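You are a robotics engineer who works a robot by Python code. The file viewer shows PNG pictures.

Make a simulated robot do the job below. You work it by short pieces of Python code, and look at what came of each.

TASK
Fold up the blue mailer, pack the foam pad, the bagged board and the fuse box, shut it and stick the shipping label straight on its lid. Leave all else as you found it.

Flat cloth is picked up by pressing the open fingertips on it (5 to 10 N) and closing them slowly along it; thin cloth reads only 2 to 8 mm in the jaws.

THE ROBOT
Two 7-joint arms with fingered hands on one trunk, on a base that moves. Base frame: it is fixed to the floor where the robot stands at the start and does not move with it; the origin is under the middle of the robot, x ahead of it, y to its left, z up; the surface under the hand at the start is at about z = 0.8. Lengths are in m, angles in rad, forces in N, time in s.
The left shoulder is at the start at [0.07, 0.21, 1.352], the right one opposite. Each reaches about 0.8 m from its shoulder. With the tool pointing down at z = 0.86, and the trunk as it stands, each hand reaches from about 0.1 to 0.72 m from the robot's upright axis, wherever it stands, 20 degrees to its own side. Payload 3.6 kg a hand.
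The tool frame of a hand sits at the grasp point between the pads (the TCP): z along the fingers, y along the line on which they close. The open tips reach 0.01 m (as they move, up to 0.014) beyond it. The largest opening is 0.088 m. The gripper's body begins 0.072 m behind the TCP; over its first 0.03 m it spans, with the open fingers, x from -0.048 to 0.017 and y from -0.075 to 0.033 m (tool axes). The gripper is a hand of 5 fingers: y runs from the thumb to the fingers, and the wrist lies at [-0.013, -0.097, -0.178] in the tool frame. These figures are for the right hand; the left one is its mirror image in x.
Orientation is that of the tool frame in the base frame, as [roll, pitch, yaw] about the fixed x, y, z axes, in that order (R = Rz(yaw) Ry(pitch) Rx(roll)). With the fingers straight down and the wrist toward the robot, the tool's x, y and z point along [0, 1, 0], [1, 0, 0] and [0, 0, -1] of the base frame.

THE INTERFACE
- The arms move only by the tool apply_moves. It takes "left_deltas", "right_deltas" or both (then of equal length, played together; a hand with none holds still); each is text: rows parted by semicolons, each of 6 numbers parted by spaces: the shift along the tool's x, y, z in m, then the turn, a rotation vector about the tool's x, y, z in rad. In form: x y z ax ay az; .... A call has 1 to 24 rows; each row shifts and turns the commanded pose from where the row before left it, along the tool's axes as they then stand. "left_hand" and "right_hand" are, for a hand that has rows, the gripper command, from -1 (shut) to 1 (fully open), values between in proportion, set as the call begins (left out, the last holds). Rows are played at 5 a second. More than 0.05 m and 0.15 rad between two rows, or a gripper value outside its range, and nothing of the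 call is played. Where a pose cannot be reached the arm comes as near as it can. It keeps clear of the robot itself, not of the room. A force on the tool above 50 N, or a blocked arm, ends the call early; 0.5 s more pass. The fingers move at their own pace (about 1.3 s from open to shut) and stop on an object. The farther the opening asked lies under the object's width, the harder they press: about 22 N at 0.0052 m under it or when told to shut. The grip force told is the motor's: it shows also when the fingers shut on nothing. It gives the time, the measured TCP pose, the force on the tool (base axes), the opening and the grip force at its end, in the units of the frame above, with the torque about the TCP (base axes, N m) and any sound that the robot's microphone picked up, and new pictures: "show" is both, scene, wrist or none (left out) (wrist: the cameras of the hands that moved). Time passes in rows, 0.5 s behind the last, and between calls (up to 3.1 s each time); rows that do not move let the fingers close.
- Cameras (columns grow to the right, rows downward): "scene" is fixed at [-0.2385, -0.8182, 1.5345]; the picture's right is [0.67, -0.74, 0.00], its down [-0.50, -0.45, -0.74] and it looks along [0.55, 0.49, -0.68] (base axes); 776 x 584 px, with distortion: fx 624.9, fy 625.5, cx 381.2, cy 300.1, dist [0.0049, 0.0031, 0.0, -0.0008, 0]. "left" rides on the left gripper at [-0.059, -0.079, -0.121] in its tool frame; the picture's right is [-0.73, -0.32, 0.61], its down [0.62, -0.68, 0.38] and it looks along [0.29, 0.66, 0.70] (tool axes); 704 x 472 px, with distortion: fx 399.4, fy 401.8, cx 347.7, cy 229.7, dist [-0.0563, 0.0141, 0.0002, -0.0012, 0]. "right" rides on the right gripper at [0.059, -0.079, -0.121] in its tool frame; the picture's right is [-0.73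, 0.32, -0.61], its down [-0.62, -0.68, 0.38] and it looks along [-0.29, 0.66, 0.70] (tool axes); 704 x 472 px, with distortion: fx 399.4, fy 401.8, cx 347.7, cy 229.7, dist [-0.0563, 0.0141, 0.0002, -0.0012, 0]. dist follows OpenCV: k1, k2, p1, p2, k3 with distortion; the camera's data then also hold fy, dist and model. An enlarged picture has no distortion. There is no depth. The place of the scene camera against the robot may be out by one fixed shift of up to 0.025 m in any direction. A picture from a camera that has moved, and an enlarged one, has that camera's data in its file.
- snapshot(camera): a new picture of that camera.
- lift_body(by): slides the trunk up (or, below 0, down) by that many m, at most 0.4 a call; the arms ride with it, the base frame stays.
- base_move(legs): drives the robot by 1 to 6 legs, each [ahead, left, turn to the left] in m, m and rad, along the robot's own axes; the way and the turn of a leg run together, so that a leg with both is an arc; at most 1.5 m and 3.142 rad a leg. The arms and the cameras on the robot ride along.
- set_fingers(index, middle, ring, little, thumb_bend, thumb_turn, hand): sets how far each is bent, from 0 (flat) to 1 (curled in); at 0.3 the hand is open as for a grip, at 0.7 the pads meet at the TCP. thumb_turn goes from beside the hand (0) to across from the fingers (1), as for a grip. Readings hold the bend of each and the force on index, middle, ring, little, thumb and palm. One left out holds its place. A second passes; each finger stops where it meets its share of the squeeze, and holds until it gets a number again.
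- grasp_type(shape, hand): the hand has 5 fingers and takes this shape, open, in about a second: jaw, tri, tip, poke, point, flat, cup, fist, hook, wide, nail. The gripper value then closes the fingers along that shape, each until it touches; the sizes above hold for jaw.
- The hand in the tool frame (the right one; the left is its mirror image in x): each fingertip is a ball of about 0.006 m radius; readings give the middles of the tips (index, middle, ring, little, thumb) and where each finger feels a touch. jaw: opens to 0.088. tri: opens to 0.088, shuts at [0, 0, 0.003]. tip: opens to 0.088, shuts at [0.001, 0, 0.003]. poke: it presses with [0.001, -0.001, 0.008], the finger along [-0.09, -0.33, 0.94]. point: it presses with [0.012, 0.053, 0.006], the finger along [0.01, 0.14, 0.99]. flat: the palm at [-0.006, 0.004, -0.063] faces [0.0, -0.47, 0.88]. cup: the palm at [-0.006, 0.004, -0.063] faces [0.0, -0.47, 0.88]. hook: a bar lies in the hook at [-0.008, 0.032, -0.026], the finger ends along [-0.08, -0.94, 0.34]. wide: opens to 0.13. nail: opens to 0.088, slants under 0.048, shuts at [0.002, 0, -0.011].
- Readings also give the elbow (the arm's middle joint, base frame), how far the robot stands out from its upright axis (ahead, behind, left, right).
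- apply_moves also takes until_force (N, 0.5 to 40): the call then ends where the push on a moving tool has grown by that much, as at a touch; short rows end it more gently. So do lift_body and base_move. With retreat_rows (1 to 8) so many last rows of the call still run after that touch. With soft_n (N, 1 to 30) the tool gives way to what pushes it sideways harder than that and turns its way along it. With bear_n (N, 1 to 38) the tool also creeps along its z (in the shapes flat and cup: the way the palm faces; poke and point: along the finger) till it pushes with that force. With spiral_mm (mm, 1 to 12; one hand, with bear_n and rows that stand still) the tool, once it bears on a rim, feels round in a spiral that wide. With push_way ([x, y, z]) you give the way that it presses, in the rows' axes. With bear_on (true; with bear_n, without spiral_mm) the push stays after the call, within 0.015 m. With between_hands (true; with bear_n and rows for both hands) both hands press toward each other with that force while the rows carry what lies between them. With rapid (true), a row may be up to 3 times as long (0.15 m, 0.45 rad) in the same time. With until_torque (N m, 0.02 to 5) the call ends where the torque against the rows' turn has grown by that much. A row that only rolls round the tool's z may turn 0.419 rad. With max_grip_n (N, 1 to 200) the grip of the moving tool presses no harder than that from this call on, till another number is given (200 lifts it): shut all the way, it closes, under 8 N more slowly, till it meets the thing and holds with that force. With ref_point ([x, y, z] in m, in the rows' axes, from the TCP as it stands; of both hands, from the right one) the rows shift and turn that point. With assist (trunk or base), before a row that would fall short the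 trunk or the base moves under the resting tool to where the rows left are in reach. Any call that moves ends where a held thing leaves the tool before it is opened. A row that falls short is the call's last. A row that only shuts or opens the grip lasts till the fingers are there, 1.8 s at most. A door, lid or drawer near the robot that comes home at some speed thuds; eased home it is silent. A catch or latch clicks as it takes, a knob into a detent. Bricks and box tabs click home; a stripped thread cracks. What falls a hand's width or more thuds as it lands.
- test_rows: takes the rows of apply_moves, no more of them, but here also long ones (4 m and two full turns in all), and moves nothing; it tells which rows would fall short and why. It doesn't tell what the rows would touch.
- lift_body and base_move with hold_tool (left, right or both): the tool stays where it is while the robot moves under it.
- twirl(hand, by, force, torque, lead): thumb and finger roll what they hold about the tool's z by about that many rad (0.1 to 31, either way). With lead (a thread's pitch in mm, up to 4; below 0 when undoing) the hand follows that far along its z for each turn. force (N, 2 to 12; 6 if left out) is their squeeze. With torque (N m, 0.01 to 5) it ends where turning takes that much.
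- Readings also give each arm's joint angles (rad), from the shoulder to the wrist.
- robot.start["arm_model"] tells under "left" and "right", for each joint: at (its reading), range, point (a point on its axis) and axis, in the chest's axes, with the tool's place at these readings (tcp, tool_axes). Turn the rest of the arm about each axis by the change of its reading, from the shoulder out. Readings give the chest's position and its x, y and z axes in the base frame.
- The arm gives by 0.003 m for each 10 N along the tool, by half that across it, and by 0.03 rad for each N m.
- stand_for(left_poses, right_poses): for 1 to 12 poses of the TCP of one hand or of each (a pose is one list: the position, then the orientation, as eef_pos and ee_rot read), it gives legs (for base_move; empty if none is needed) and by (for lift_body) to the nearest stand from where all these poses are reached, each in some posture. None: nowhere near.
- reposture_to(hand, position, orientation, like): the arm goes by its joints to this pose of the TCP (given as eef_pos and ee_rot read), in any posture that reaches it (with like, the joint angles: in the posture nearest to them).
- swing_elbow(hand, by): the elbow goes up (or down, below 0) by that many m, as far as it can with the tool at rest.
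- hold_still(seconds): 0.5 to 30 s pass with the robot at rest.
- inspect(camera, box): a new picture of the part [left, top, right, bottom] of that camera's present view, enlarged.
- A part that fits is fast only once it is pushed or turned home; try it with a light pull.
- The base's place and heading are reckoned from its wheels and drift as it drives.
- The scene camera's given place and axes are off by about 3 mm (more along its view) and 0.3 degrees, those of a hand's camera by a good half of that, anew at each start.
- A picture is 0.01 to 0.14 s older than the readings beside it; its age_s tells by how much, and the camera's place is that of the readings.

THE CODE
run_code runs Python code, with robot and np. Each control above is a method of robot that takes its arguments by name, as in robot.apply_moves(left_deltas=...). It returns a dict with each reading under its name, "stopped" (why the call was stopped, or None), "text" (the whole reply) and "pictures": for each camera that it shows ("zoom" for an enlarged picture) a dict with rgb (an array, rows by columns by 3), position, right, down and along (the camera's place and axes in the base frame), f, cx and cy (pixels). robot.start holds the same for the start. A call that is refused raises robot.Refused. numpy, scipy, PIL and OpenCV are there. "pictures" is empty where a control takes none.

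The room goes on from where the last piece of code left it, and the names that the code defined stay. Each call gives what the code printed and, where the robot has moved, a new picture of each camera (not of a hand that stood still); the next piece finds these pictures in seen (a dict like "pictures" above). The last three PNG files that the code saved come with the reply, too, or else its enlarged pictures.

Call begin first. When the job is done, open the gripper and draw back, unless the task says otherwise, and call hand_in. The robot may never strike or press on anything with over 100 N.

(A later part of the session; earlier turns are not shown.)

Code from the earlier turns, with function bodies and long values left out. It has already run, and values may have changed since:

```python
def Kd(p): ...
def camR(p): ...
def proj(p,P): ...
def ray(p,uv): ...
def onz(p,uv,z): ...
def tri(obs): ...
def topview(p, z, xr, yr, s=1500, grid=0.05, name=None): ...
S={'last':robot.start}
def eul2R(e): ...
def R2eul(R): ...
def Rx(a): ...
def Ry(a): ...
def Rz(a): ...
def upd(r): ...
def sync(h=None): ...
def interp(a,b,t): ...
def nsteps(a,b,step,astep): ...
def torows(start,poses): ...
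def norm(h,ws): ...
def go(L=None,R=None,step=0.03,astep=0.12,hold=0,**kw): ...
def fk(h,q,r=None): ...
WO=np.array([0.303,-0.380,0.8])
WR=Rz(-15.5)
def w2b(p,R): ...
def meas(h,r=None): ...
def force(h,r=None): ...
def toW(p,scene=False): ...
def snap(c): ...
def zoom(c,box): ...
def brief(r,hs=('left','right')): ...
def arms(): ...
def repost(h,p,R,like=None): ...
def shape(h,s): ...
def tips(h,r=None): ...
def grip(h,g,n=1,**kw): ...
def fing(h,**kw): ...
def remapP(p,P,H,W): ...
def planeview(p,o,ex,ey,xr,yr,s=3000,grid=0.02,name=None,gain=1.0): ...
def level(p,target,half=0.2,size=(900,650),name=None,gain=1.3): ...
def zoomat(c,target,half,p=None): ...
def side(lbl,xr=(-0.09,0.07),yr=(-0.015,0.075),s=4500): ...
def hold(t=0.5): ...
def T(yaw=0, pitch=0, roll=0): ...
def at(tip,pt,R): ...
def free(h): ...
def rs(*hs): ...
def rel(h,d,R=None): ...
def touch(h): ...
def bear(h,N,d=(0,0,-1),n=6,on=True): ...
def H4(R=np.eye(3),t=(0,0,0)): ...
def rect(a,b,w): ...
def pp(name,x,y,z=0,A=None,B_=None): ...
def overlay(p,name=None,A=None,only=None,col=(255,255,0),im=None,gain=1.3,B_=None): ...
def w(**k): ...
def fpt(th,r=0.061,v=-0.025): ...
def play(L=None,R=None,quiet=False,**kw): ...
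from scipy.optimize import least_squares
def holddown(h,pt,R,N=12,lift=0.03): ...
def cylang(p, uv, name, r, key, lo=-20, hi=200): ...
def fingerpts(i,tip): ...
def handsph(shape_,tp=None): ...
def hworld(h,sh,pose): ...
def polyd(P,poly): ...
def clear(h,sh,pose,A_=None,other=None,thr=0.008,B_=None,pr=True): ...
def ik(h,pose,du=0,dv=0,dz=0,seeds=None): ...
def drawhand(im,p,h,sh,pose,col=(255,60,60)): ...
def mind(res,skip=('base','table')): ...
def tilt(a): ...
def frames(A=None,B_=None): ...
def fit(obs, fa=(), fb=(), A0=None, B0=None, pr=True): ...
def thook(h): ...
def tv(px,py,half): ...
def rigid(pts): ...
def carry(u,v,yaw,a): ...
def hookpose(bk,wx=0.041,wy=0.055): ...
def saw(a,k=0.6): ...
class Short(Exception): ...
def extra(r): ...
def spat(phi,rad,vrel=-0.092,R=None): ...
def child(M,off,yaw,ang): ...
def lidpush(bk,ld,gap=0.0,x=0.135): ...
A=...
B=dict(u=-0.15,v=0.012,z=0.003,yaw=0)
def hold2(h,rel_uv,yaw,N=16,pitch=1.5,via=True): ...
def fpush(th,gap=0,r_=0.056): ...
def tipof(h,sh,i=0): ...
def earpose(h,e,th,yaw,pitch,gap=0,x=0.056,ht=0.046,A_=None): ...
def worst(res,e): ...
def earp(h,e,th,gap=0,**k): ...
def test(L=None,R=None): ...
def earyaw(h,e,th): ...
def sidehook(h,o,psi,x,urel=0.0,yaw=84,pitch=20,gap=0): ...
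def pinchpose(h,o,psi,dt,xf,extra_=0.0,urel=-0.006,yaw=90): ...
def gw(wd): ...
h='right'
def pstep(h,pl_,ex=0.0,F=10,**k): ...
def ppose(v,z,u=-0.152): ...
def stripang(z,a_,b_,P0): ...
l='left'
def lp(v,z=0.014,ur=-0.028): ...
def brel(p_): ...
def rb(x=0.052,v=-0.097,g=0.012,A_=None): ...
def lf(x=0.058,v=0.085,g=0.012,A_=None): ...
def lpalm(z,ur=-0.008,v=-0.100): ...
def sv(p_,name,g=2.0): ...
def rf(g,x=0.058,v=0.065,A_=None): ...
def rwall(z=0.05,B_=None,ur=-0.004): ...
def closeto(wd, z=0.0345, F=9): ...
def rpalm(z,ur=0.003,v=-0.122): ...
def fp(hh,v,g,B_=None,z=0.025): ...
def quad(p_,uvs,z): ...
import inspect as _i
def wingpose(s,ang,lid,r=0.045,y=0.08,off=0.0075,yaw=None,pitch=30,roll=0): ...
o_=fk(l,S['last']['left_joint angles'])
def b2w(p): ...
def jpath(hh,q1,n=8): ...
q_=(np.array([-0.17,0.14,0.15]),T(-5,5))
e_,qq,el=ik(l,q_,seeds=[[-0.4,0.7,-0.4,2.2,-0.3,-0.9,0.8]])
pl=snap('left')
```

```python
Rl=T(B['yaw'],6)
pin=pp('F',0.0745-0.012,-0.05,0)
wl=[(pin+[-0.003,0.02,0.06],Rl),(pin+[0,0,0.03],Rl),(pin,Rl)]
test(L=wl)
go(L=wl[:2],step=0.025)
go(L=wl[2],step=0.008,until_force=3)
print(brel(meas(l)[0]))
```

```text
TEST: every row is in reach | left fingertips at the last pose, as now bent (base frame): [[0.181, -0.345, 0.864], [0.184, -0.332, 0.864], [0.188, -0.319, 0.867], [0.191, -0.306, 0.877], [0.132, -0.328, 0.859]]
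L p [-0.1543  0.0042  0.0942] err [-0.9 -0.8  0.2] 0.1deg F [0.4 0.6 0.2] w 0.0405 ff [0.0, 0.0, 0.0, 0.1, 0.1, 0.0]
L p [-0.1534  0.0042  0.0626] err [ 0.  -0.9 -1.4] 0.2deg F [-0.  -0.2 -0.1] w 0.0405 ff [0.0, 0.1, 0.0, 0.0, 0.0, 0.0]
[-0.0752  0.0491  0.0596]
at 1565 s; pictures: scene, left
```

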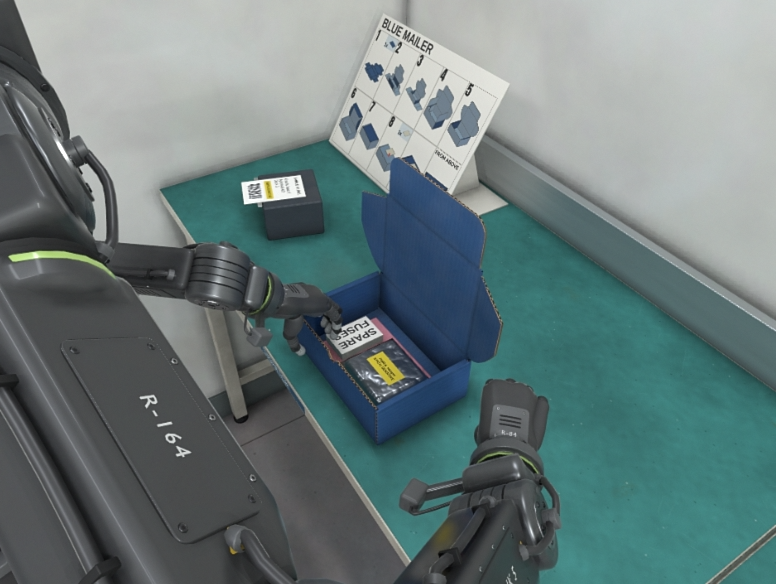

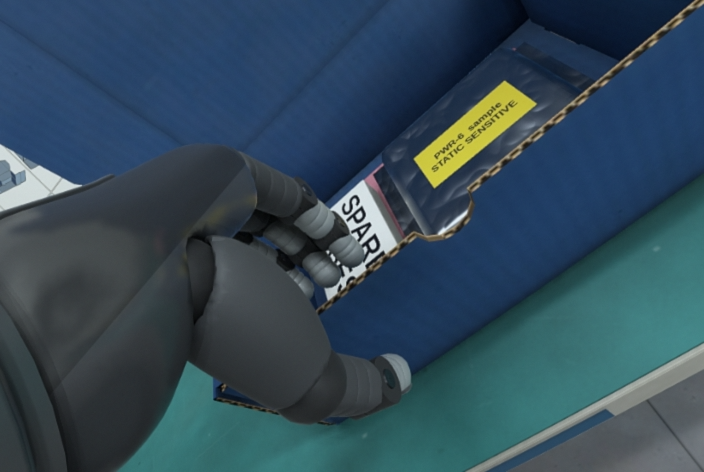

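```python
grip(l,-1,3)
print(S['last']['left_touch'] if 'left_touch' in S['last'] else None)
bear(l,9)
pl=snap('left'); overlay(pl,'l.png',gain=1.5)
```

```text
L p [-0.1535  0.0038  0.0624] err [-0.1 -1.2 -1.6] 0.2deg F [ 0.4 -0.4  0.4] w 0.0 ff [10.3, 6.9, 2.1, 0.0, 19.3, 0.1]
[[-0.0009, 0.001, 0.0028], [0.0106, -0.0011, 0.003], [0.0231, -0.0011, -0.0009], None, [0.0018, -0.0026, 0.0024]]
L p [-0.1554  0.0046  0.062 ] err [-2.  -0.4 -2. ] 0.3deg F [-0.7  2.8  9. ] w 0.0 ff [10.6, 8.2, 2.2, 0.6, 21.7, 0.0]
at 1569 s; pictures: scene, left, l.png
```

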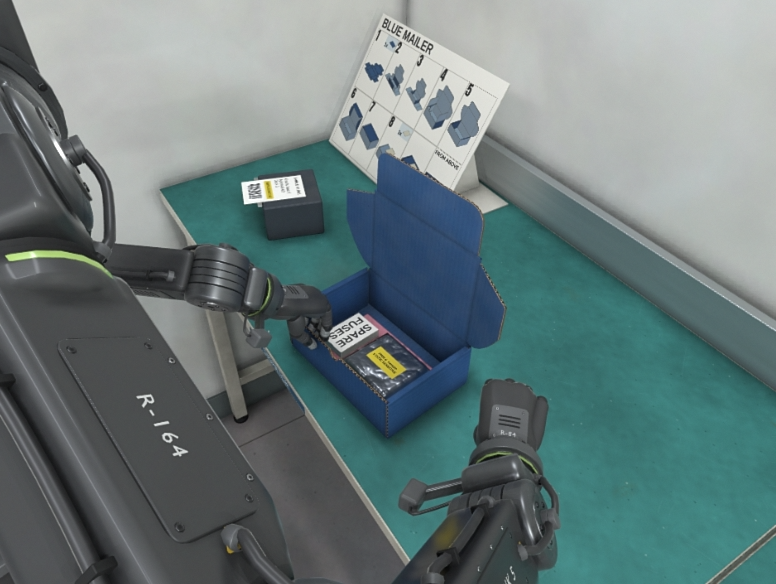

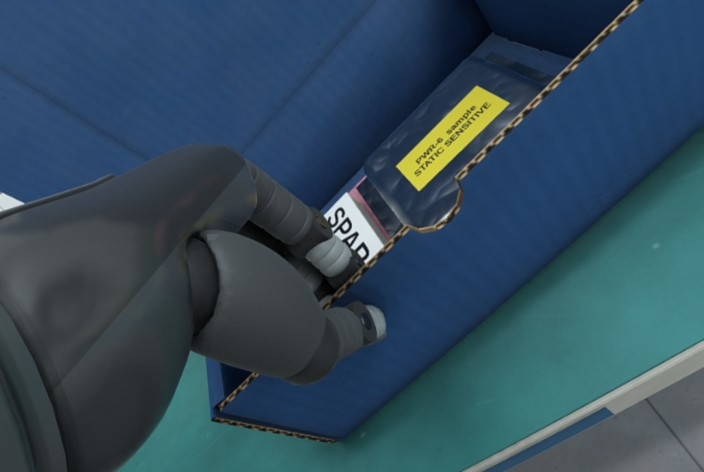

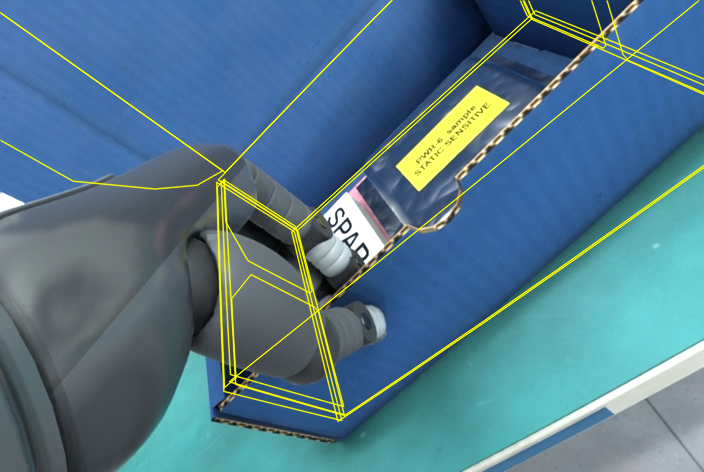

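```python
pr=snap('right'); sv(pr,'r.png',1.5)
def Bfrom(pairs,z=None,A_=None):
    pass
obs=[(pl,'F',(0.0745,-0.116),(213,420)),(pl,'base',(-0.0778,0.116,-0.002),(338,441)),(pl,'base',(0.0763,-0.1065,0.0015),(494,34))]
o_=fit(obs,(),('u','v','yaw')); print(o_)
```

```text
{} {'u': np.float64(-0.0781), 'v': np.float64(-0.0313), 'yaw': np.float64(6.0467)} res [ 2. -4. -1.  4.  1.  3.]
({'F': 91, 'Bk': 90, 'lid': np.float64(-4.208702879414915), 'tuck': 0, 'eFL': 90, 'eFR': 90, 'eBL': 90, 'eBR': 90, 'wL': 0, 'wR': 13, 'oL': 90, 'oR': 90, 'sL': 88, 'sR': 88, 'iL': 92, 'iR': 92}, {'u': np.float64(-0.07810378168648792), 'v': np.float64(-0.031275619751556814), 'z': 0.003, 'yaw': np.float64(6.0466856416716706), 'tilt': 0})
at 1569 s; pictures: r.png
```

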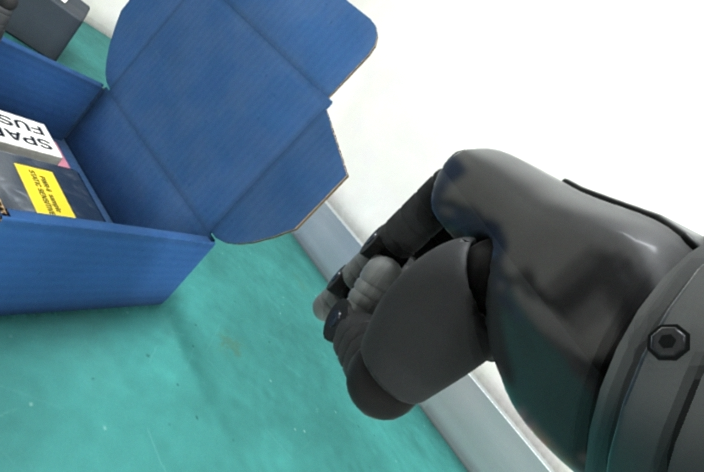

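```python
obs+=[(pr,'base',(0.0778,-0.116,-0.002),(160,303)),(pr,'oR',(0.075,0.0778),(215,243)),(pr,'lid',(0.151,-0.104),(331,103)),(pr,'lid',(0,0.104),(108,89)),(pr,'wR',(0.067,0.121),(347,177)),(pr,'wR',(0.067,0.068),(296,230))]
A2,B2=fit(obs,('lid','wR'),('u','v','yaw'))
overlay(pr,'r.png',A=A2,B_=B2,gain=1.5)
```

```text
{'lid': np.float64(-6.6), 'wR': np.float64(11.8)} {'u': np.float64(-0.0765), 'v': np.float64(-0.0321), 'yaw': np.float64(6.3607)} res [ 3. -8.  1.  1. -0.  2. -5.  1. -8. -2.  3. -5. -4. -1.  6. -5.  3. -5.]
at 1569 s; pictures: r.png
```

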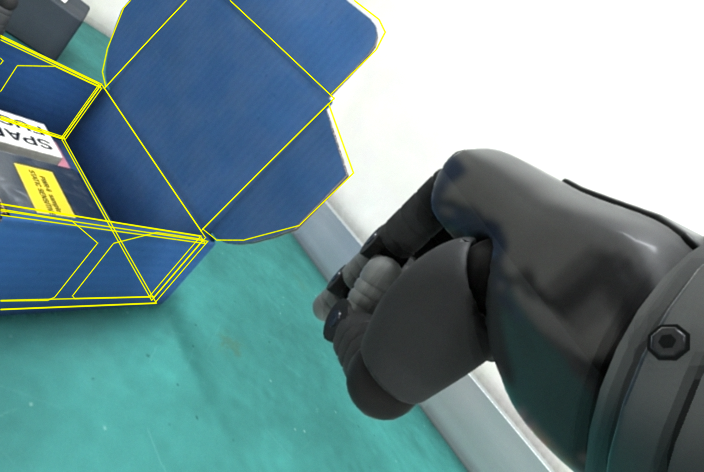

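```python
A.update(A2); B.update(B2)
A['lid']=-6
W0=[wingpose(-1,-15,-6,r=0.10,yaw=62,pitch=45)[0],wingpose(-1,-18,-6,r=0.075,yaw=65,pitch=45)[0],wingpose(-1,-22,-6,r=0.048,yaw=68,pitch=45)[0]]
for q_ in W0: print(np.round(q_[0],3),round(ik(h,q_)[0],3),end=' '); clear(h,'poke',q_,thr=0.012)
SW=[(0,-4,68,45),(20,2,66,47),(40,6,62,50),(60,8,58,53),(80,8,52,56),(100,4,46,58),(115,-2,42,60),(130,-8,40,60)]
W1=[]
for ang,lid,yw,pt_ in SW:
    q_,A_=wingpose(-1,ang,lid,r=0.046,yaw=yw,pitch=pt_); W1.append(q_)
    print(ang,np.round(q_[0],3),round(ik(h,q_)[0],3),end=' '); clear(h,'poke',q_,A_,thr=0.005,other=(l,'shut',meas(l)))
test(R=W0+W1)
```

```text
[ 0.064 -0.219  0.155] 0.0 right poke | 
[ 0.059 -0.194  0.156] 0.0 right poke | 
[ 0.051 -0.168  0.156] 0.0 right poke | wR/thumb2:10 wR/index1:10 wR/thumb3:11
0 [ 0.031 -0.173  0.158] 0.0 right poke | wR/index2:-7 wR/index3:-6 wR/index1:-5 wR/middle2:-1 wR/middle3:-1 wR/thumb2:1 wR/middle1:1 wR/thumb3:1
20 [ 0.006 -0.176  0.159] 0.0 right poke | wR/index1:-6 wR/index2:-6 wR/thumb2:-4 wR/thumb3:-4 wR/index3:-3
40 [-0.015 -0.172  0.156] 0.0 right poke | wR/index3:-2 wR/thumb2:-1 wR/thumb3:-1 wR/index2:-1 wR/index1:1
60 [-0.03  -0.163  0.153] 0.0 right poke | wR/index3:-1 wR/index2:1 wR/thumb2:4 wR/thumb3:5
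80 [-0.04  -0.15   0.152] 0.0 right poke | wR/index3:-1 wR/index2:3
100 [-0.039 -0.133  0.155] 0.0 right poke | wR/index3:-1 wR/index2:4
115 [-0.03  -0.121  0.16 ] 0.0 right poke | wR/index3:-1
130 [-0.017 -0.108  0.163] 0.0 right poke | wR/index3:-1
  TEST: every row is in reach | right fingertips at the last pose, as now bent (base frame): [[0.257, -0.476, 0.962], [0.23, -0.504, 0.98], [0.23, -0.519, 0.98], [0.231, -0.531, 0.983], [0.227, -0.491, 0.977]]
at 1569 s; pictures: scene
```

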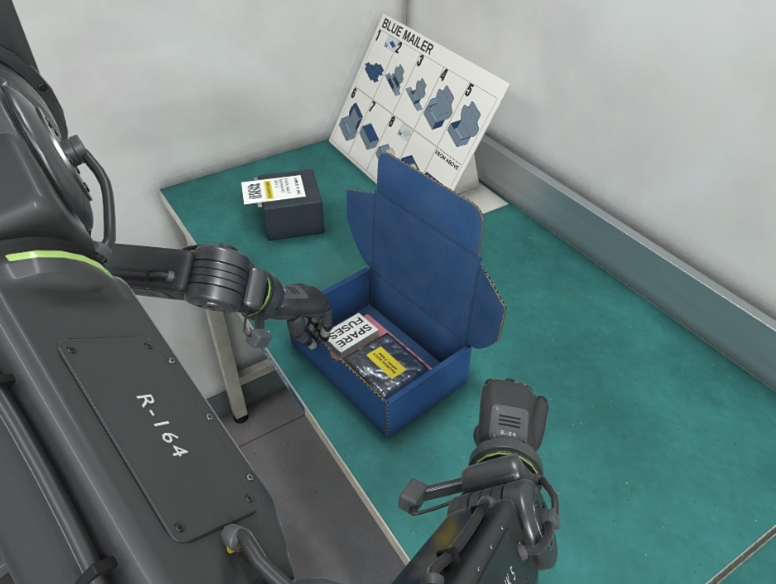

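```python
go(R=[(np.array([0.04,-0.28,0.16]),T(62,43))]+W0,step=0.025)
go(R=W1[:4],step=0.008,hold=2)
print(force(l))
```

```text
R p [ 0.0496 -0.1674  0.1558] err [-1.   0.1 -0.3] 0.2deg F [-0.6 -0.3 -0.1] w 0.0 ff [0.0, 0.1, 0.0, 0.0, 0.1, 0.1]
R p [-0.0312 -0.1633  0.1513] err [-0.8 -0.5 -1.5] 0.4deg F [ 2.5 -1.  -0.2] w 0.0 ff [2.6, 0.0, 0.0, 0.0, 0.0, 0.0]
[-2.7071  3.4002  9.3   ]
at 1576 s; pictures: scene, right
```

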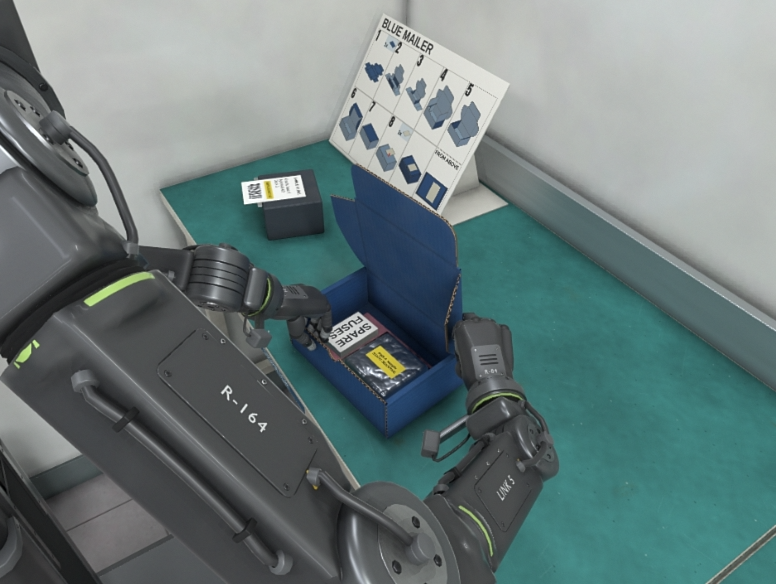

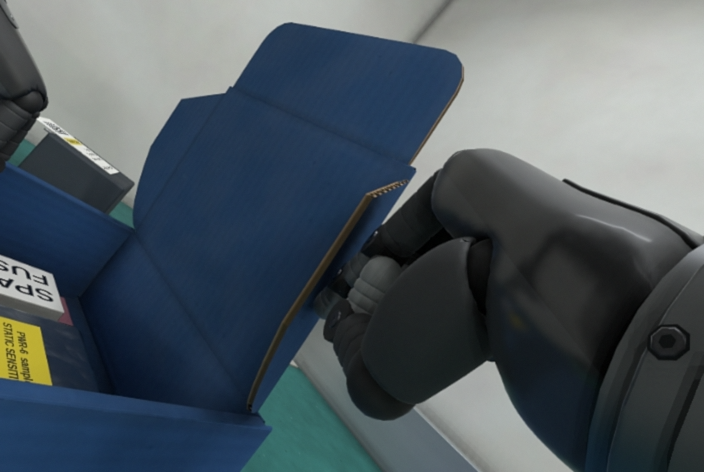

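```python
pr=snap('right')
obs=[(pr,'lid',(0.151,-0.104),(415,168)),(pr,'lid',(0.151,0.104),(229,90)),(pr,'wR',(0.067,0.121),(368,196)),(pr,'wR',(0.067,0.068),(287,319)),(pr,'lid',(0,0.104),(136,231))]
A2,_=fit(obs,('lid','wR'),(),A0=dict(A,lid=10,wR=55))
overlay(pr,'r.png',A=A2,gain=1.5)
```

```text
{'lid': np.float64(7.9), 'wR': np.float64(58.9)} {} res [-0.  1.  4.  1.  2. -3. -3.  4. -2.  8.]
at 1576 s; pictures: r.png
```

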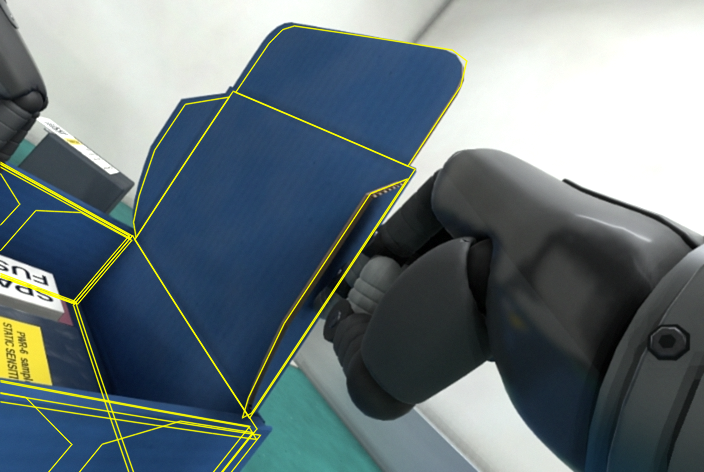

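```python
go(R=W1[4:7],step=0.008,hold=2)
print(force(l))
pr=snap('right'); overlay(pr,'r.png',A=dict(A,lid=-2,wR=115),gain=1.5)
```

```text
R p [-0.0302 -0.1209  0.158 ] err [-0.4 -0.3 -2. ] 0.3deg F [-0.9 -1.8 -0.6] w 0.0 ff [2.0, 0.0, 0.1, 0.0, 0.0, 0.0]
[0.5741 3.1687 7.6   ]
at 1578 s; pictures: scene, right, r.png
```

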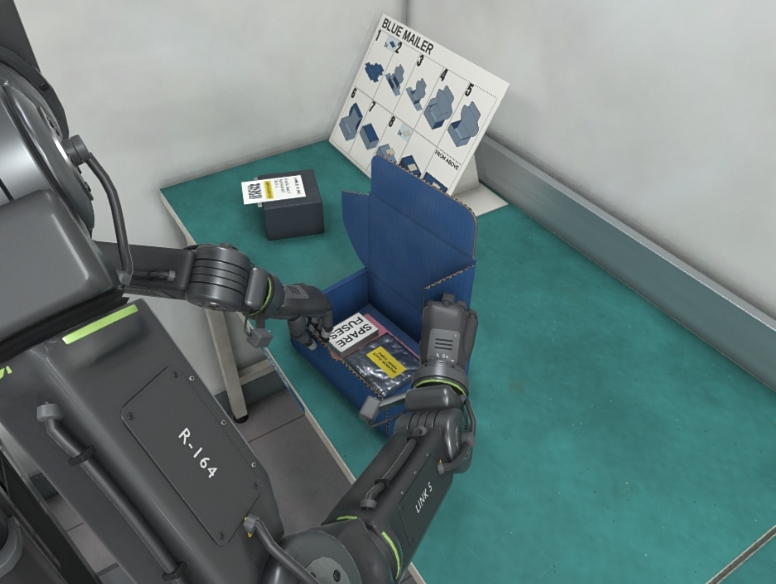

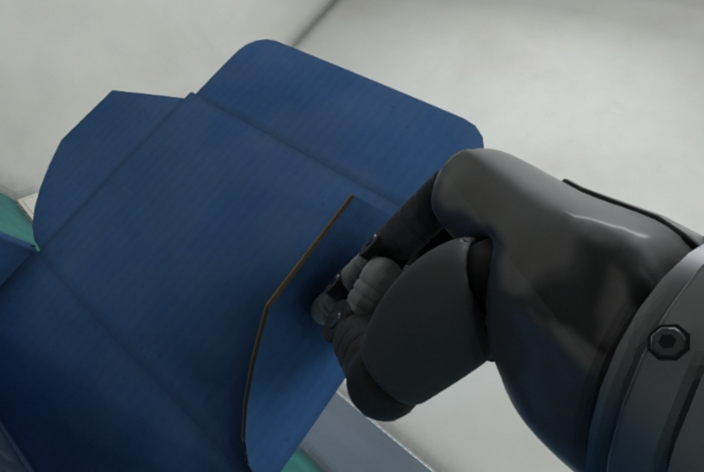

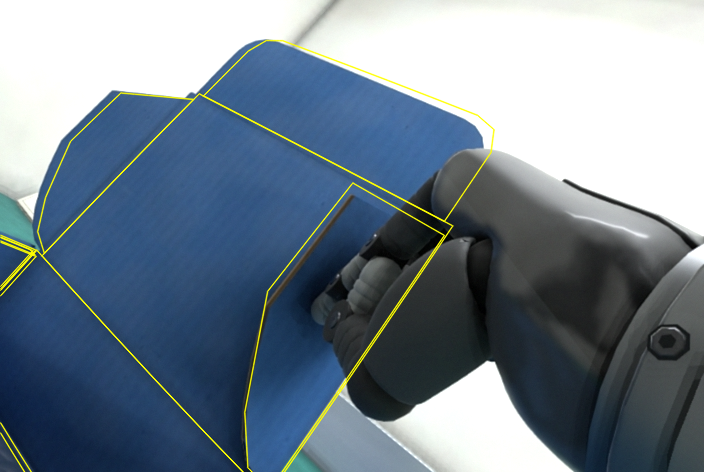

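```python
q_,_=wingpose(-1,127,-7,r=0.046,yaw=40,pitch=60)
go(R=q_,step=0.006,hold=3)
pr1=snap('right'); sv(pr1,'r1.png',1.5)
back=[wingpose(-1,a_,-3,r=0.046,yaw=45,pitch=57)[0] for a_ in (110,90,70)]+[wingpose(-1,55,-3,r=0.075,yaw=45,pitch=50)[0]]
go(R=back,step=0.012,hold=2)
pr=snap('right'); overlay(pr,'r.png',A=dict(A,lid=-4,wR=90),gain=1.5)
```

```text
R p [-0.0206 -0.1101  0.163 ] err [-0.8  0.4  0.2] 0.4deg F [ 0.6 -2.   0. ] w 0.0 ff [1.5, 0.0, 0.0, 0.0, 0.0, 0.0]
R p [-0.0368 -0.1826  0.1608] err [-1.9  0.7 -1. ] 0.2deg F [-0.4 -1.2 -0.1] w 0.0 ff [0.1, 0.1, 0.1, 0.0, 0.0, 0.1]
at 1582 s; pictures: scene, right, r1.png, r.png
```

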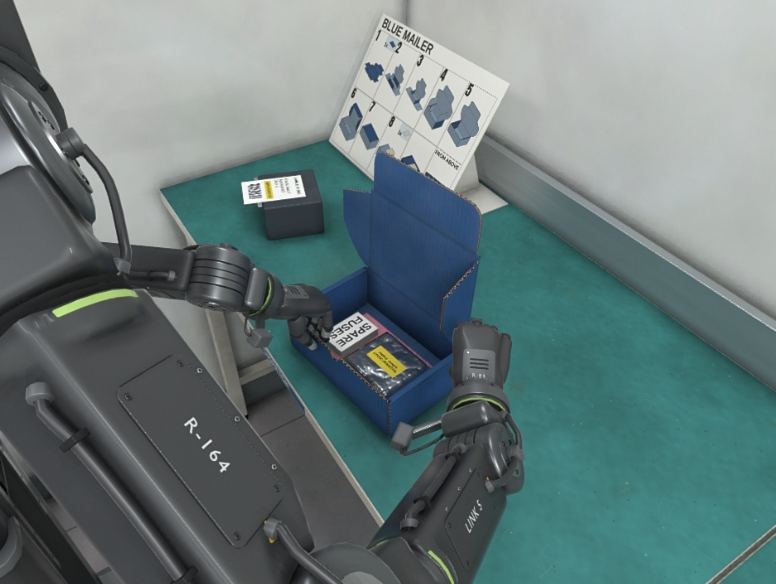

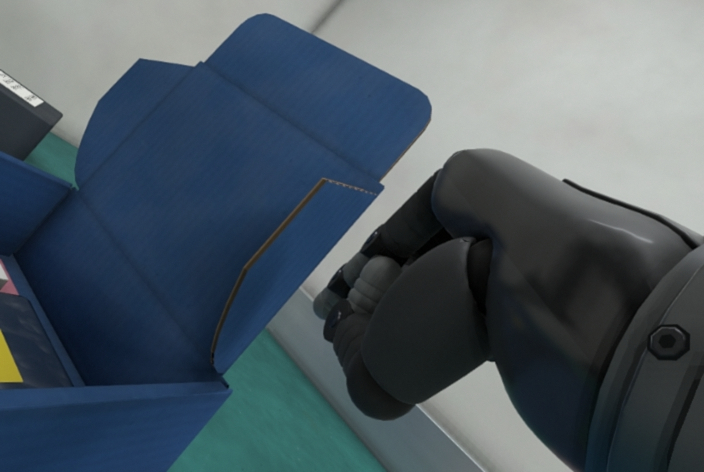

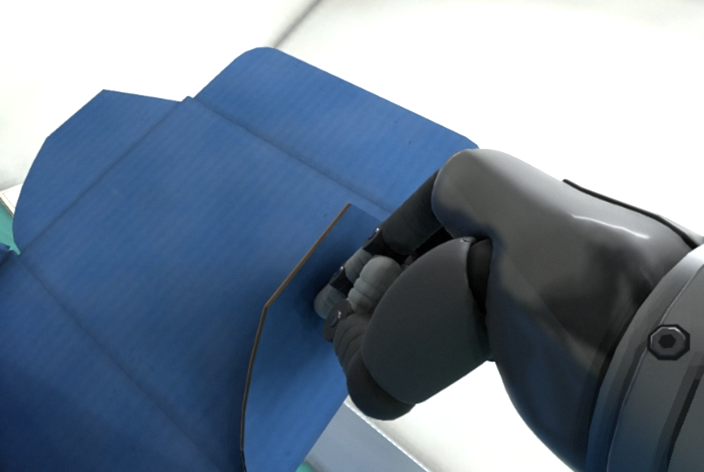

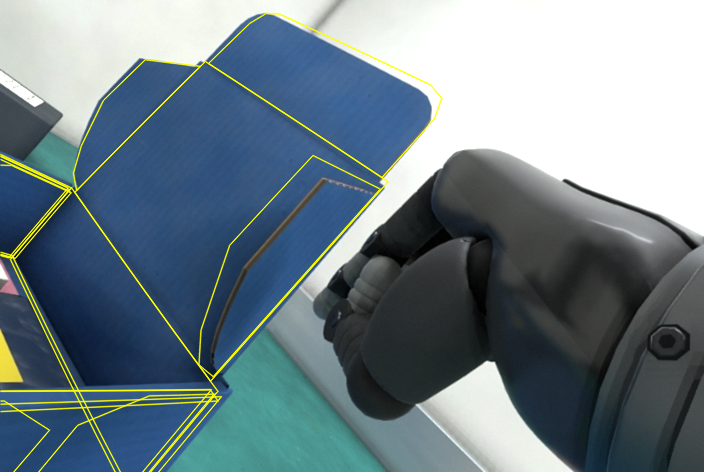

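```python
pl=snap('left')
def obsR(pr,a,b,c,d,e): 
    return [(pr,'lid',(0.151,-0.104),a),(pr,'lid',(0.151,0.104),b),(pr,'wR',(0.067,0.121),c),(pr,'wR',(0.067,0.068),d),(pr,'lid',(0,0.104),e)]
obs=obsR(pr,(383,186),(200,63),(324,180),(246,268),(77,189))+[(pr,'oR',(0.075,0.0778),(231,391))]
A2,B2=fit(obs,('lid','wR'),('u','v','yaw'),A0=dict(A,lid=-4,wR=80))
overlay(pr,'r.png',A=A2,B_=B2,gain=1.5); overlay(pl,'l.png',A=A2,B_=B2,gain=1.5)
obs1=[(pr1,'lid',(0.151,0.104),(189,97)),(pr1,'wR',(0.067,0.121),(349,205)),(pr1,'wR',(0.067,0.068),(265,307))]
fit(obs1,('lid','wR'),(),A0=dict(A,lid=-4,wR=120),B0=B2);
```

```text
{'lid': np.float64(-1.2), 'wR': np.float64(83.0)} {'u': np.float64(-0.066), 'v': np.float64(-0.0295), 'yaw': np.float64(8.8883)} res [ 2. -3.  1. -5.  2. -3.  2. -2.  2.  3.  1. -2.]
{'lid': np.float64(-2.8), 'wR': np.float64(123.6)} {} res [ 2. -7.  1. -7.  4. -5.]
at 1582 s; pictures: r.png, l.png
```

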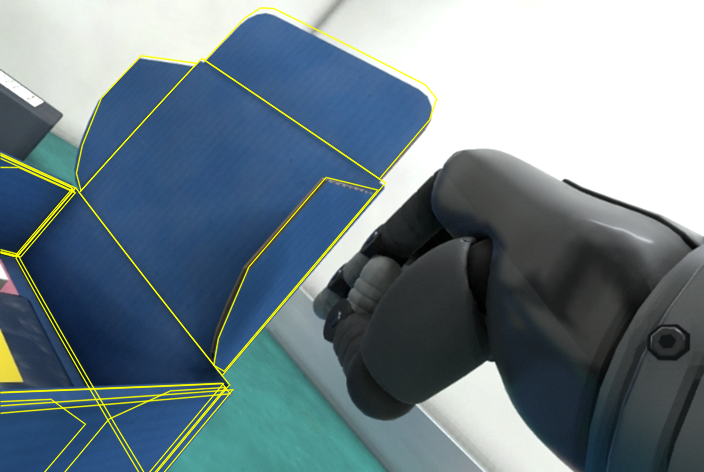

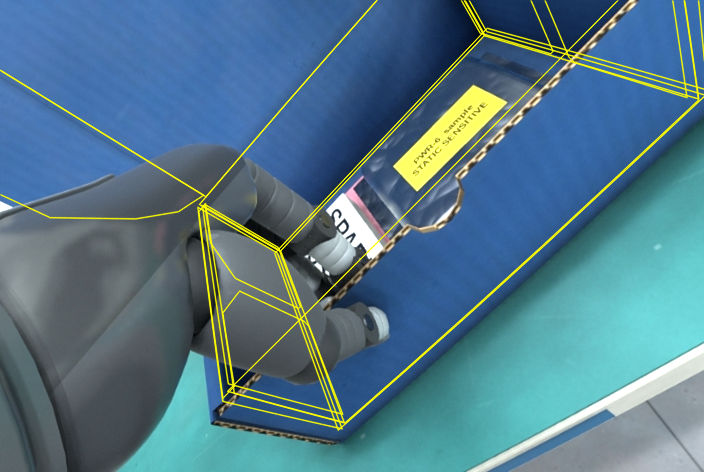

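```python
obs2=obs+[(pl,'F',(0.0745,-0.116),(213,423)),(pl,'base',(-0.0778,0.116,-0.002),(338,443)),(pl,'base',(0.0763,-0.1065,0.0015),(484,34))]
A2,B2=fit(obs2,('lid','wR'),('u','v','yaw'),A0=dict(A,lid=-4,wR=80))
A.update(A2); B.update(B2)
fit(obs1,('lid','wR'),(),A0=dict(A,lid=-4,wR=120),B0=B2);
fw=[wingpose(-1,a_,ld_,r=0.046,yaw=yw,pitch=59)[0] for a_,ld_,yw in ((70,-3,45),(90,-3,45),(110,-4,42),(125,-7,38),(137,-9,35))]
q_,A_=wingpose(-1,137,-9,r=0.046,yaw=35,pitch=59); clear(h,'poke',q_,A_,thr=0.008,other=(l,'shut',meas(l)))
go(R=fw,step=0.008,hold=3)
pr1=snap('right'); overlay(pr1,'r1.png',A=A_,gain=1.5)
back=[wingpose(-1,a_,-4,r=0.046,yaw=42,pitch=57)[0] for a_ in (115,95,75)]+[wingpose(-1,55,-3,r=0.075,yaw=40,pitch=50)[0]]
go(R=back,step=0.012,hold=2)
pr=snap('right'); overlay(pr,'r.png',A=dict(A,lid=-5,wR=93),gain=1.5)
```

```text
{'lid': np.float64(-2.7), 'wR': np.float64(78.6)} {'u': np.float64(-0.073), 'v': np.float64(-0.0288), 'yaw': np.float64(7.8289)} res [ -0.  -7.   0.  -6.   6.  -7.   2.  -3.  -4.   0.  -8.  -2.   4. -11.   1.  -1.   1.   5.]
{'lid': np.float64(-4.3), 'wR': np.float64(119.8)} {} res [  1.  -8.   6. -15.   3. -10.]
right poke | wR/index3:-2 wR/index2:8
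R p [-0.01   -0.0984  0.1628] err [-1.8 -0.3 -0.4] 0.1deg F [-1.1 -2.6  0.4] w 0.0 ff [1.9, 0.0, 0.0, 0.0, 0.0, 0.1]
R p [-0.0289 -0.1786  0.162 ] err [-1.   0.3  0.2] 0.3deg F [ 0.1 -0.6 -0.1] w 0.0 ff [0.0, 0.0, 0.0, 0.0, 0.0, 0.0]
at 1589 s; pictures: scene, right, r1.png, r.png
```

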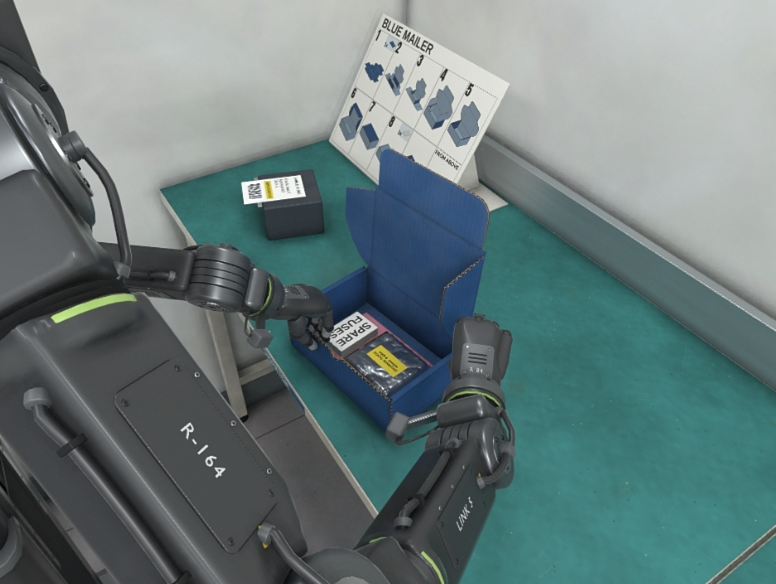

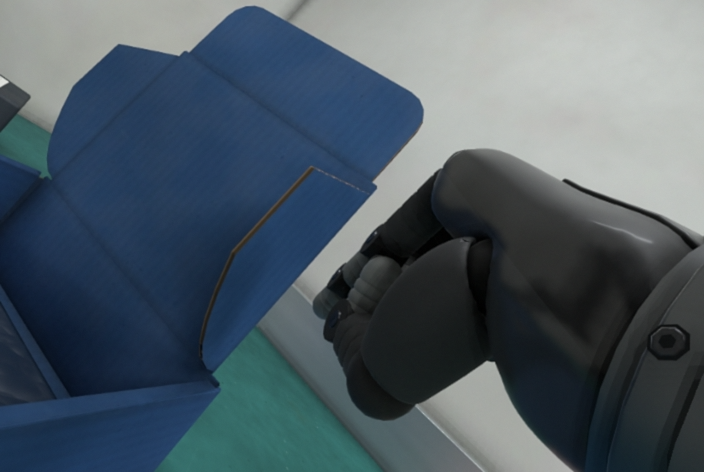

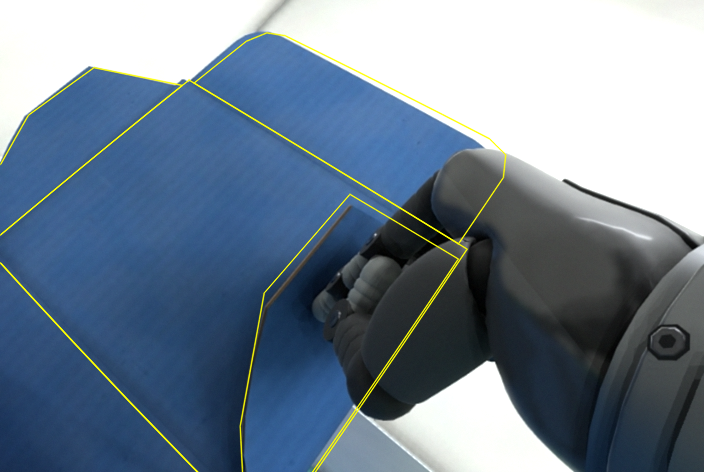

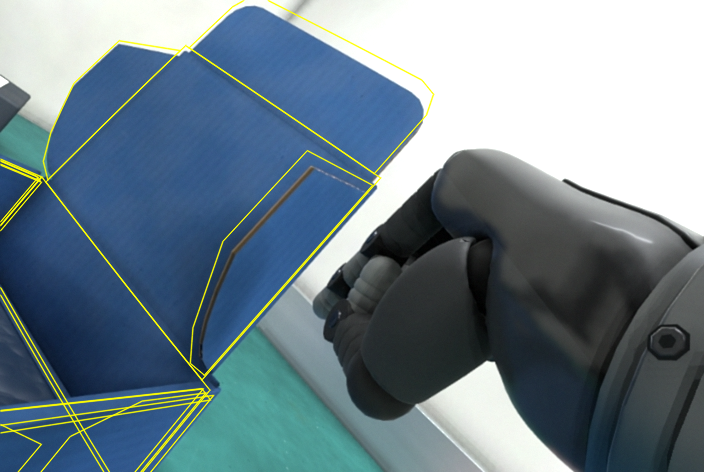

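```python
CAM={'right':np.array([0.059,-0.079,-0.121]),'left':np.array([-0.059,-0.079,-0.121])}
def campose(hh,cp,R): return (np.array(cp)-R@CAM[hh],R)
q_=campose(h,pp('base',-0.155,-0.104,0.20),T(B['yaw']+12,35)); print(q_[0],ik(h,q_)[0]); clear(h,'poke',q_,dict(A,wR=90,lid=-7),thr=0.02,other=(l,'shut',meas(l)))
go(R=q_,step=0.02,hold=2)
pr=snap('right'); overlay(pr,'r.png',A=dict(A,lid=-7,wR=90),gain=1.5)
```

```text
[-0.0662 -0.1629  0.1492] 0.0
right poke | 
R p [-0.0668 -0.1609  0.1491] err [-0.6  2.  -0.1] 0.4deg F [-0.   0.1 -0.2] w 0.0 ff [0.0, 0.0, 0.0, 0.1, 0.0, 0.0]
at 1591 s; pictures: scene, right, r.png
```

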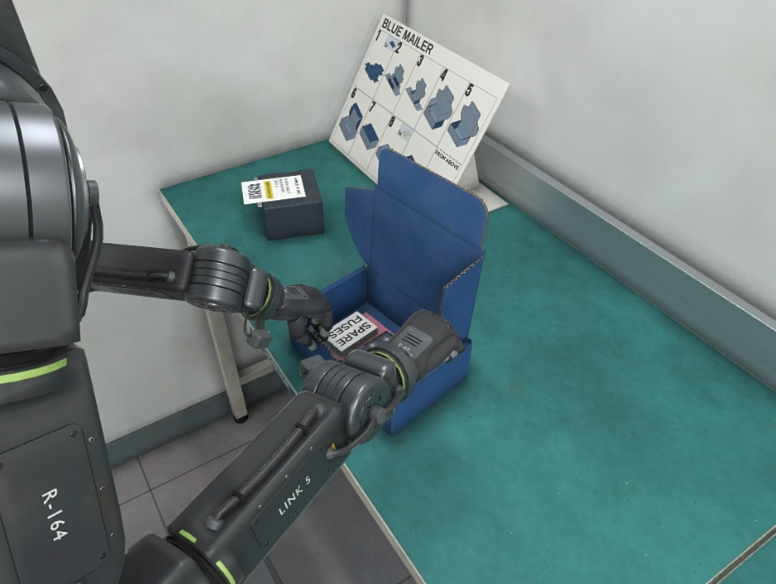

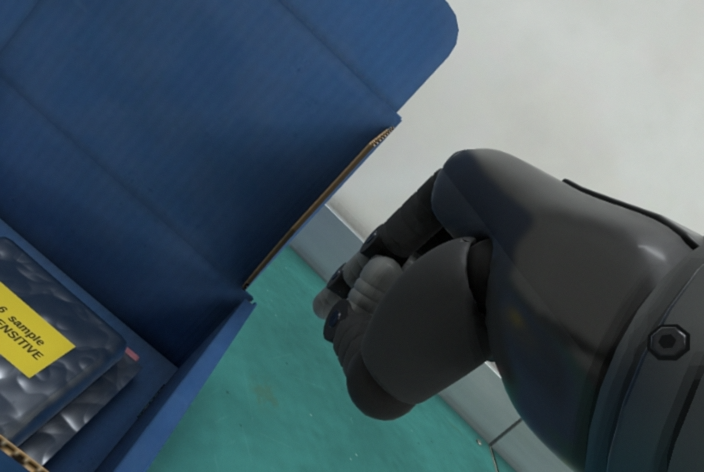

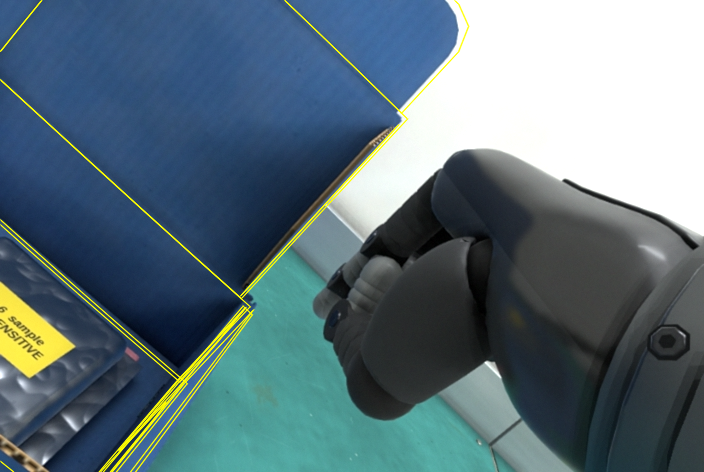

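```python
A['wR']=91; A['lid']=-7
sync()
grip(l,gw(0.035),2)
go(L=rel(l,(0,0,0.04)),step=0.012)
go(L=(np.array([-0.15,0.16,0.15]),T(-20,25)),R=(np.array([-0.14,-0.16,0.15]),T(8,12)),step=0.025)
shape(l,'poke'); shape(h,'jaw'); grip(h,gw(0.04),1,max_grip_n=200)
pl=snap('left'); pr=snap('right'); overlay(pr,'r.png',gain=1.5); overlay(pl,'l.png',gain=1.5); arms()
```

```text
L p [-0.1537  0.0042  0.0571] err [-0.2 -1.8 -3.7] 0.3deg F [ 0.4  0.3 -0.1] w 0.036 ff [0.0, 0.0, 0.1, 0.0, 0.1, 0.0]
L p [-0.1552  0.0051  0.0962] err [-1.7 -0.9 -4.6] 0.3deg F [0.7 0.2 0.5] w 0.036 ff [0.0, 0.1, 0.0, 0.0, 0.1, 0.1]
L p [-0.15    0.1601  0.1485] err [-0.   0.1 -1.5] 0.6deg F [ 0.3 -0.  -0.5] w 0.036 ff [0.0, 0.1, 0.0, 0.0, 0.0, 0.1]
R p [-0.1408 -0.1599  0.1493] err [-0.8  0.1 -0.7] 0.4deg F [0.7 0.3 0. ] w 0.0 ff [0.0, 0.0, 0.0, 0.0, 0.0, 0.1]
R p [-0.1409 -0.1599  0.1493] err [-0.9  0.1 -0.7] 0.4deg F [-0.5 -0.1  0. ] w 0.0399 ff [0.1, 0.1, 0.1, 0.0, 0.0, 0.1]
left q [-0.414, 0.859, -0.497, 2.271, -0.408, -0.578, 0.993] elbowW [-0.5013  0.4236  0.3375]
right q [-0.435, 0.255, -0.237, 2.32, -0.063, -1.0, 0.244] elbowW [-0.5423 -0.2883  0.2595]
chestW [-0.5091 -0.006   0.5396] base [-0.1894, -0.2499, -0.268]
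at 1601 s; pictures: scene, right, left, r.png, l.png
```

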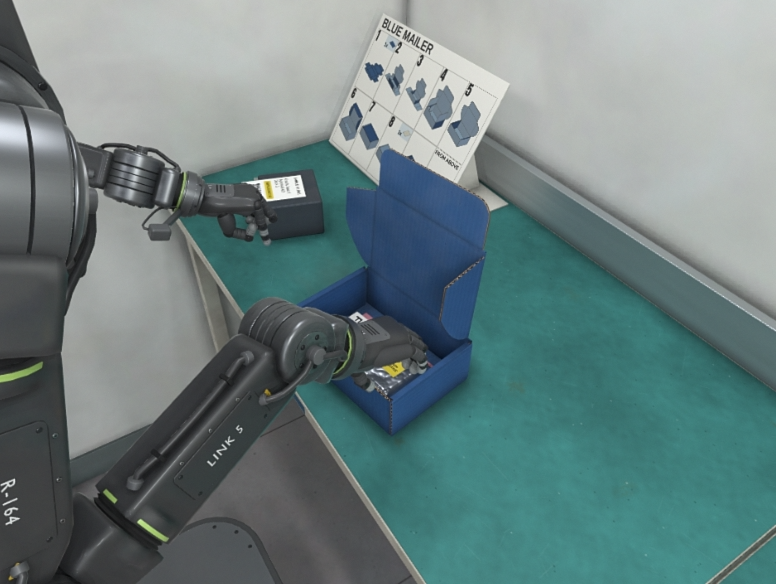

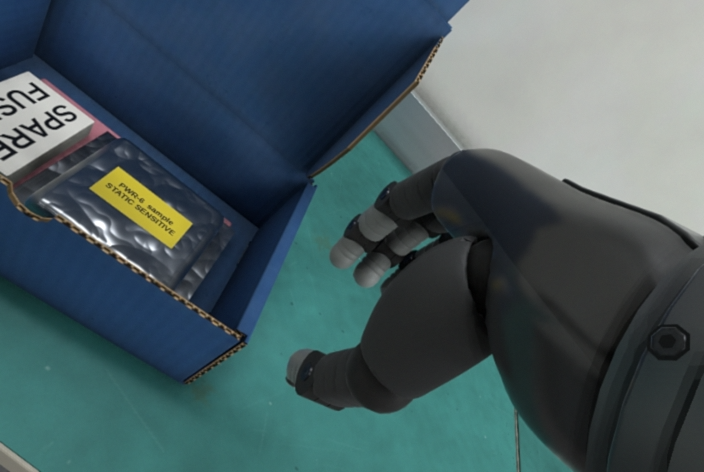

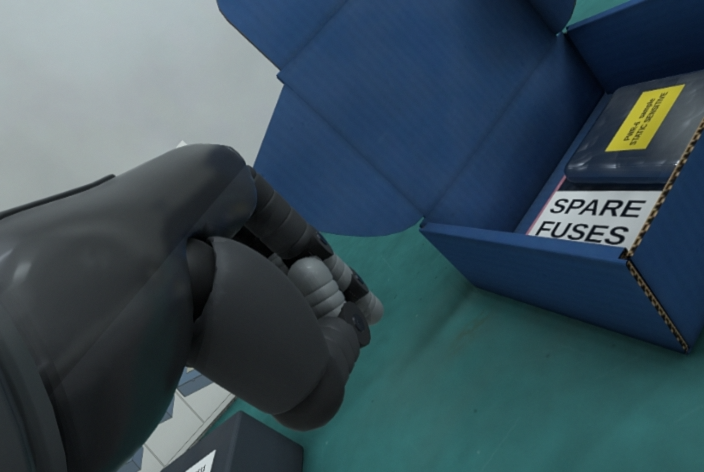

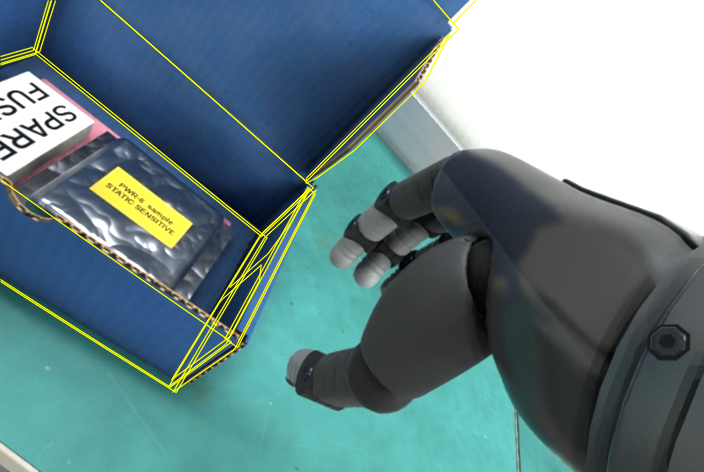

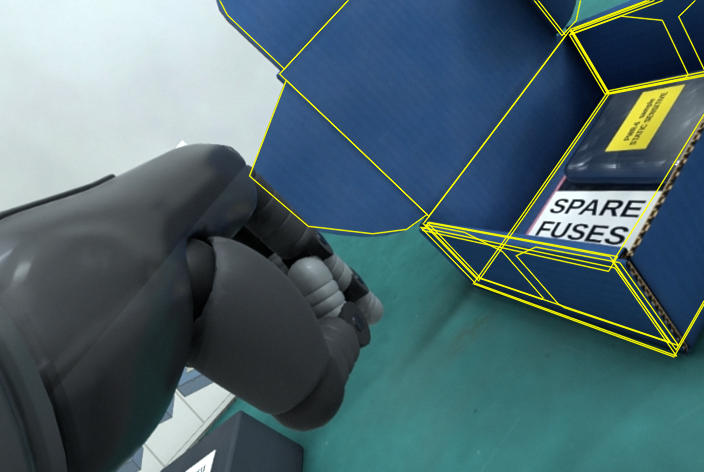

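```python
def fitbox(ob,free=False,B0=None):
    B0=B0 or B
    def f(x):
        du,dv,zt=(x[3:] if free else BOXD)
        out=[]
        for pic,(sx,sy,top),uv in ob:
            p_=Rz(np.radians(x[2]))@np.array([sx*du,sy*dv,0])+np.array([x[0],x[1],zt if top else 0.001])
            out+=list(np.array(proj(pic,p_)).ravel()[:2]-uv)
        return out
    x0=[B0['u'],B0['v'],B0['yaw']]+(list(BOXD) if free else [])
    r_=least_squares(f,x0,x_scale=[0.01,0.01,1]+([0.01]*3 if free else []))
    print(np.round(r_.x,4),np.round(r_.fun))
    return r_.x
BOXD=(0.0785,0.117,0.078)
print(Rz(0.1))
ob=[(pr,(-1,-1,1),(245,342)),(pr,(-1,-1,0),(187,383)),(pr,(1,-1,1),(315,186)),(pl,(-1,1,1),(626,257)),(pl,(-1,1,0),(687,351)),(pl,(1,1,1),(421,227)),(pl,(1,1,0),(476,286))]
x_=fitbox(ob); x2=fitbox(ob,True)
```

```text
[[ 1.     -0.0017  0.    ]
 [ 0.0017  1.      0.    ]
 [ 0.      0.      1.    ]]
[ -0.0705  -0.0302 594.9307] [ 8.  3.  1.  5.  5. -2. -2.  5. -0.  3. -3.  3. -2.  2.]
[ -0.0709  -0.0301 590.7993   0.0773   0.1142   0.0766] [ 2. -0. -2.  2.  0. -2. -0.  2. -1. -2.  1.  2.  1. -1.]
at 1601 s; pictures: none, as the robot has not moved
```

```python
def fitbox(ob,free=False,B0=None,setB=True):
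    B0=B0 or B
    def f(x):
        du,dv,zt=(x[3:] if free else BOXD)
        out=[]
        for pic,(sx,sy,top),uv in ob:
            p_=Rz(x[2])@np.array([sx*du,sy*dv,0])+np.array([x[0],x[1],zt if top else 0.001])
            out+=list(np.array(proj(pic,p_)).ravel()[:2]-uv)
        return out
    x0=[B0['u'],B0['v'],B0['yaw']]+(list(BOXD) if free else [])
    r_=least_squares(f,x0,x_scale=[0.01,0.01,1]+([0.01]*3 if free else []))
    print(np.round(r_.x,4),np.round(r_.fun))
    if setB: B.update(u=r_.x[0],v=r_.x[1],yaw=r_.x[2])
    return r_.x
BOXD=(0.0773,0.1145,0.0768)
fitbox(ob)
Rr=T(B['yaw']+3,6)
pin=pp('F',0.0745-0.012,0.048,0)
wr=[(pin+[0,0,0.035],Rr),(pin,Rr)]
test(R=wr); clear(h,'half',wr[1],thr=0.01)
go(R=wr[0],step=0.025)
go(R=wr[1],step=0.008,until_force=3)
print(brel(meas(h)[0]))
```

```text
[-0.0709 -0.0301 10.3202] [ 3.  0. -2.  2.  1. -2. -0.  2. -0. -1.  0.  2.  1. -0.]
  TEST: every row is in reach | right fingertips at the last pose, as now bent (base frame): [[0.172, -0.427, 0.864], [0.172, -0.441, 0.864], [0.171, -0.455, 0.867], [0.172, -0.468, 0.877], [0.12, -0.431, 0.86]]
right half | 
R p [-0.1379 -0.0896  0.0987] err [-1.5  1.2 -0.3] 0.2deg F [-0.9  0.  -0.6] w 0.0399 ff [0.0, 0.0, 0.1, 0.0, 0.0, 0.0]
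R p [-0.1372 -0.0926  0.064 ] err [-0.9 -1.9  0. ] 0.2deg F [ 0.5 -0.1 -0.2] w 0.0399 ff [0.0, 0.0, 0.0, 0.0, 0.0, 0.0]
[-0.0764 -0.0497  0.061 ]
at 1605 s; pictures: scene, right
```

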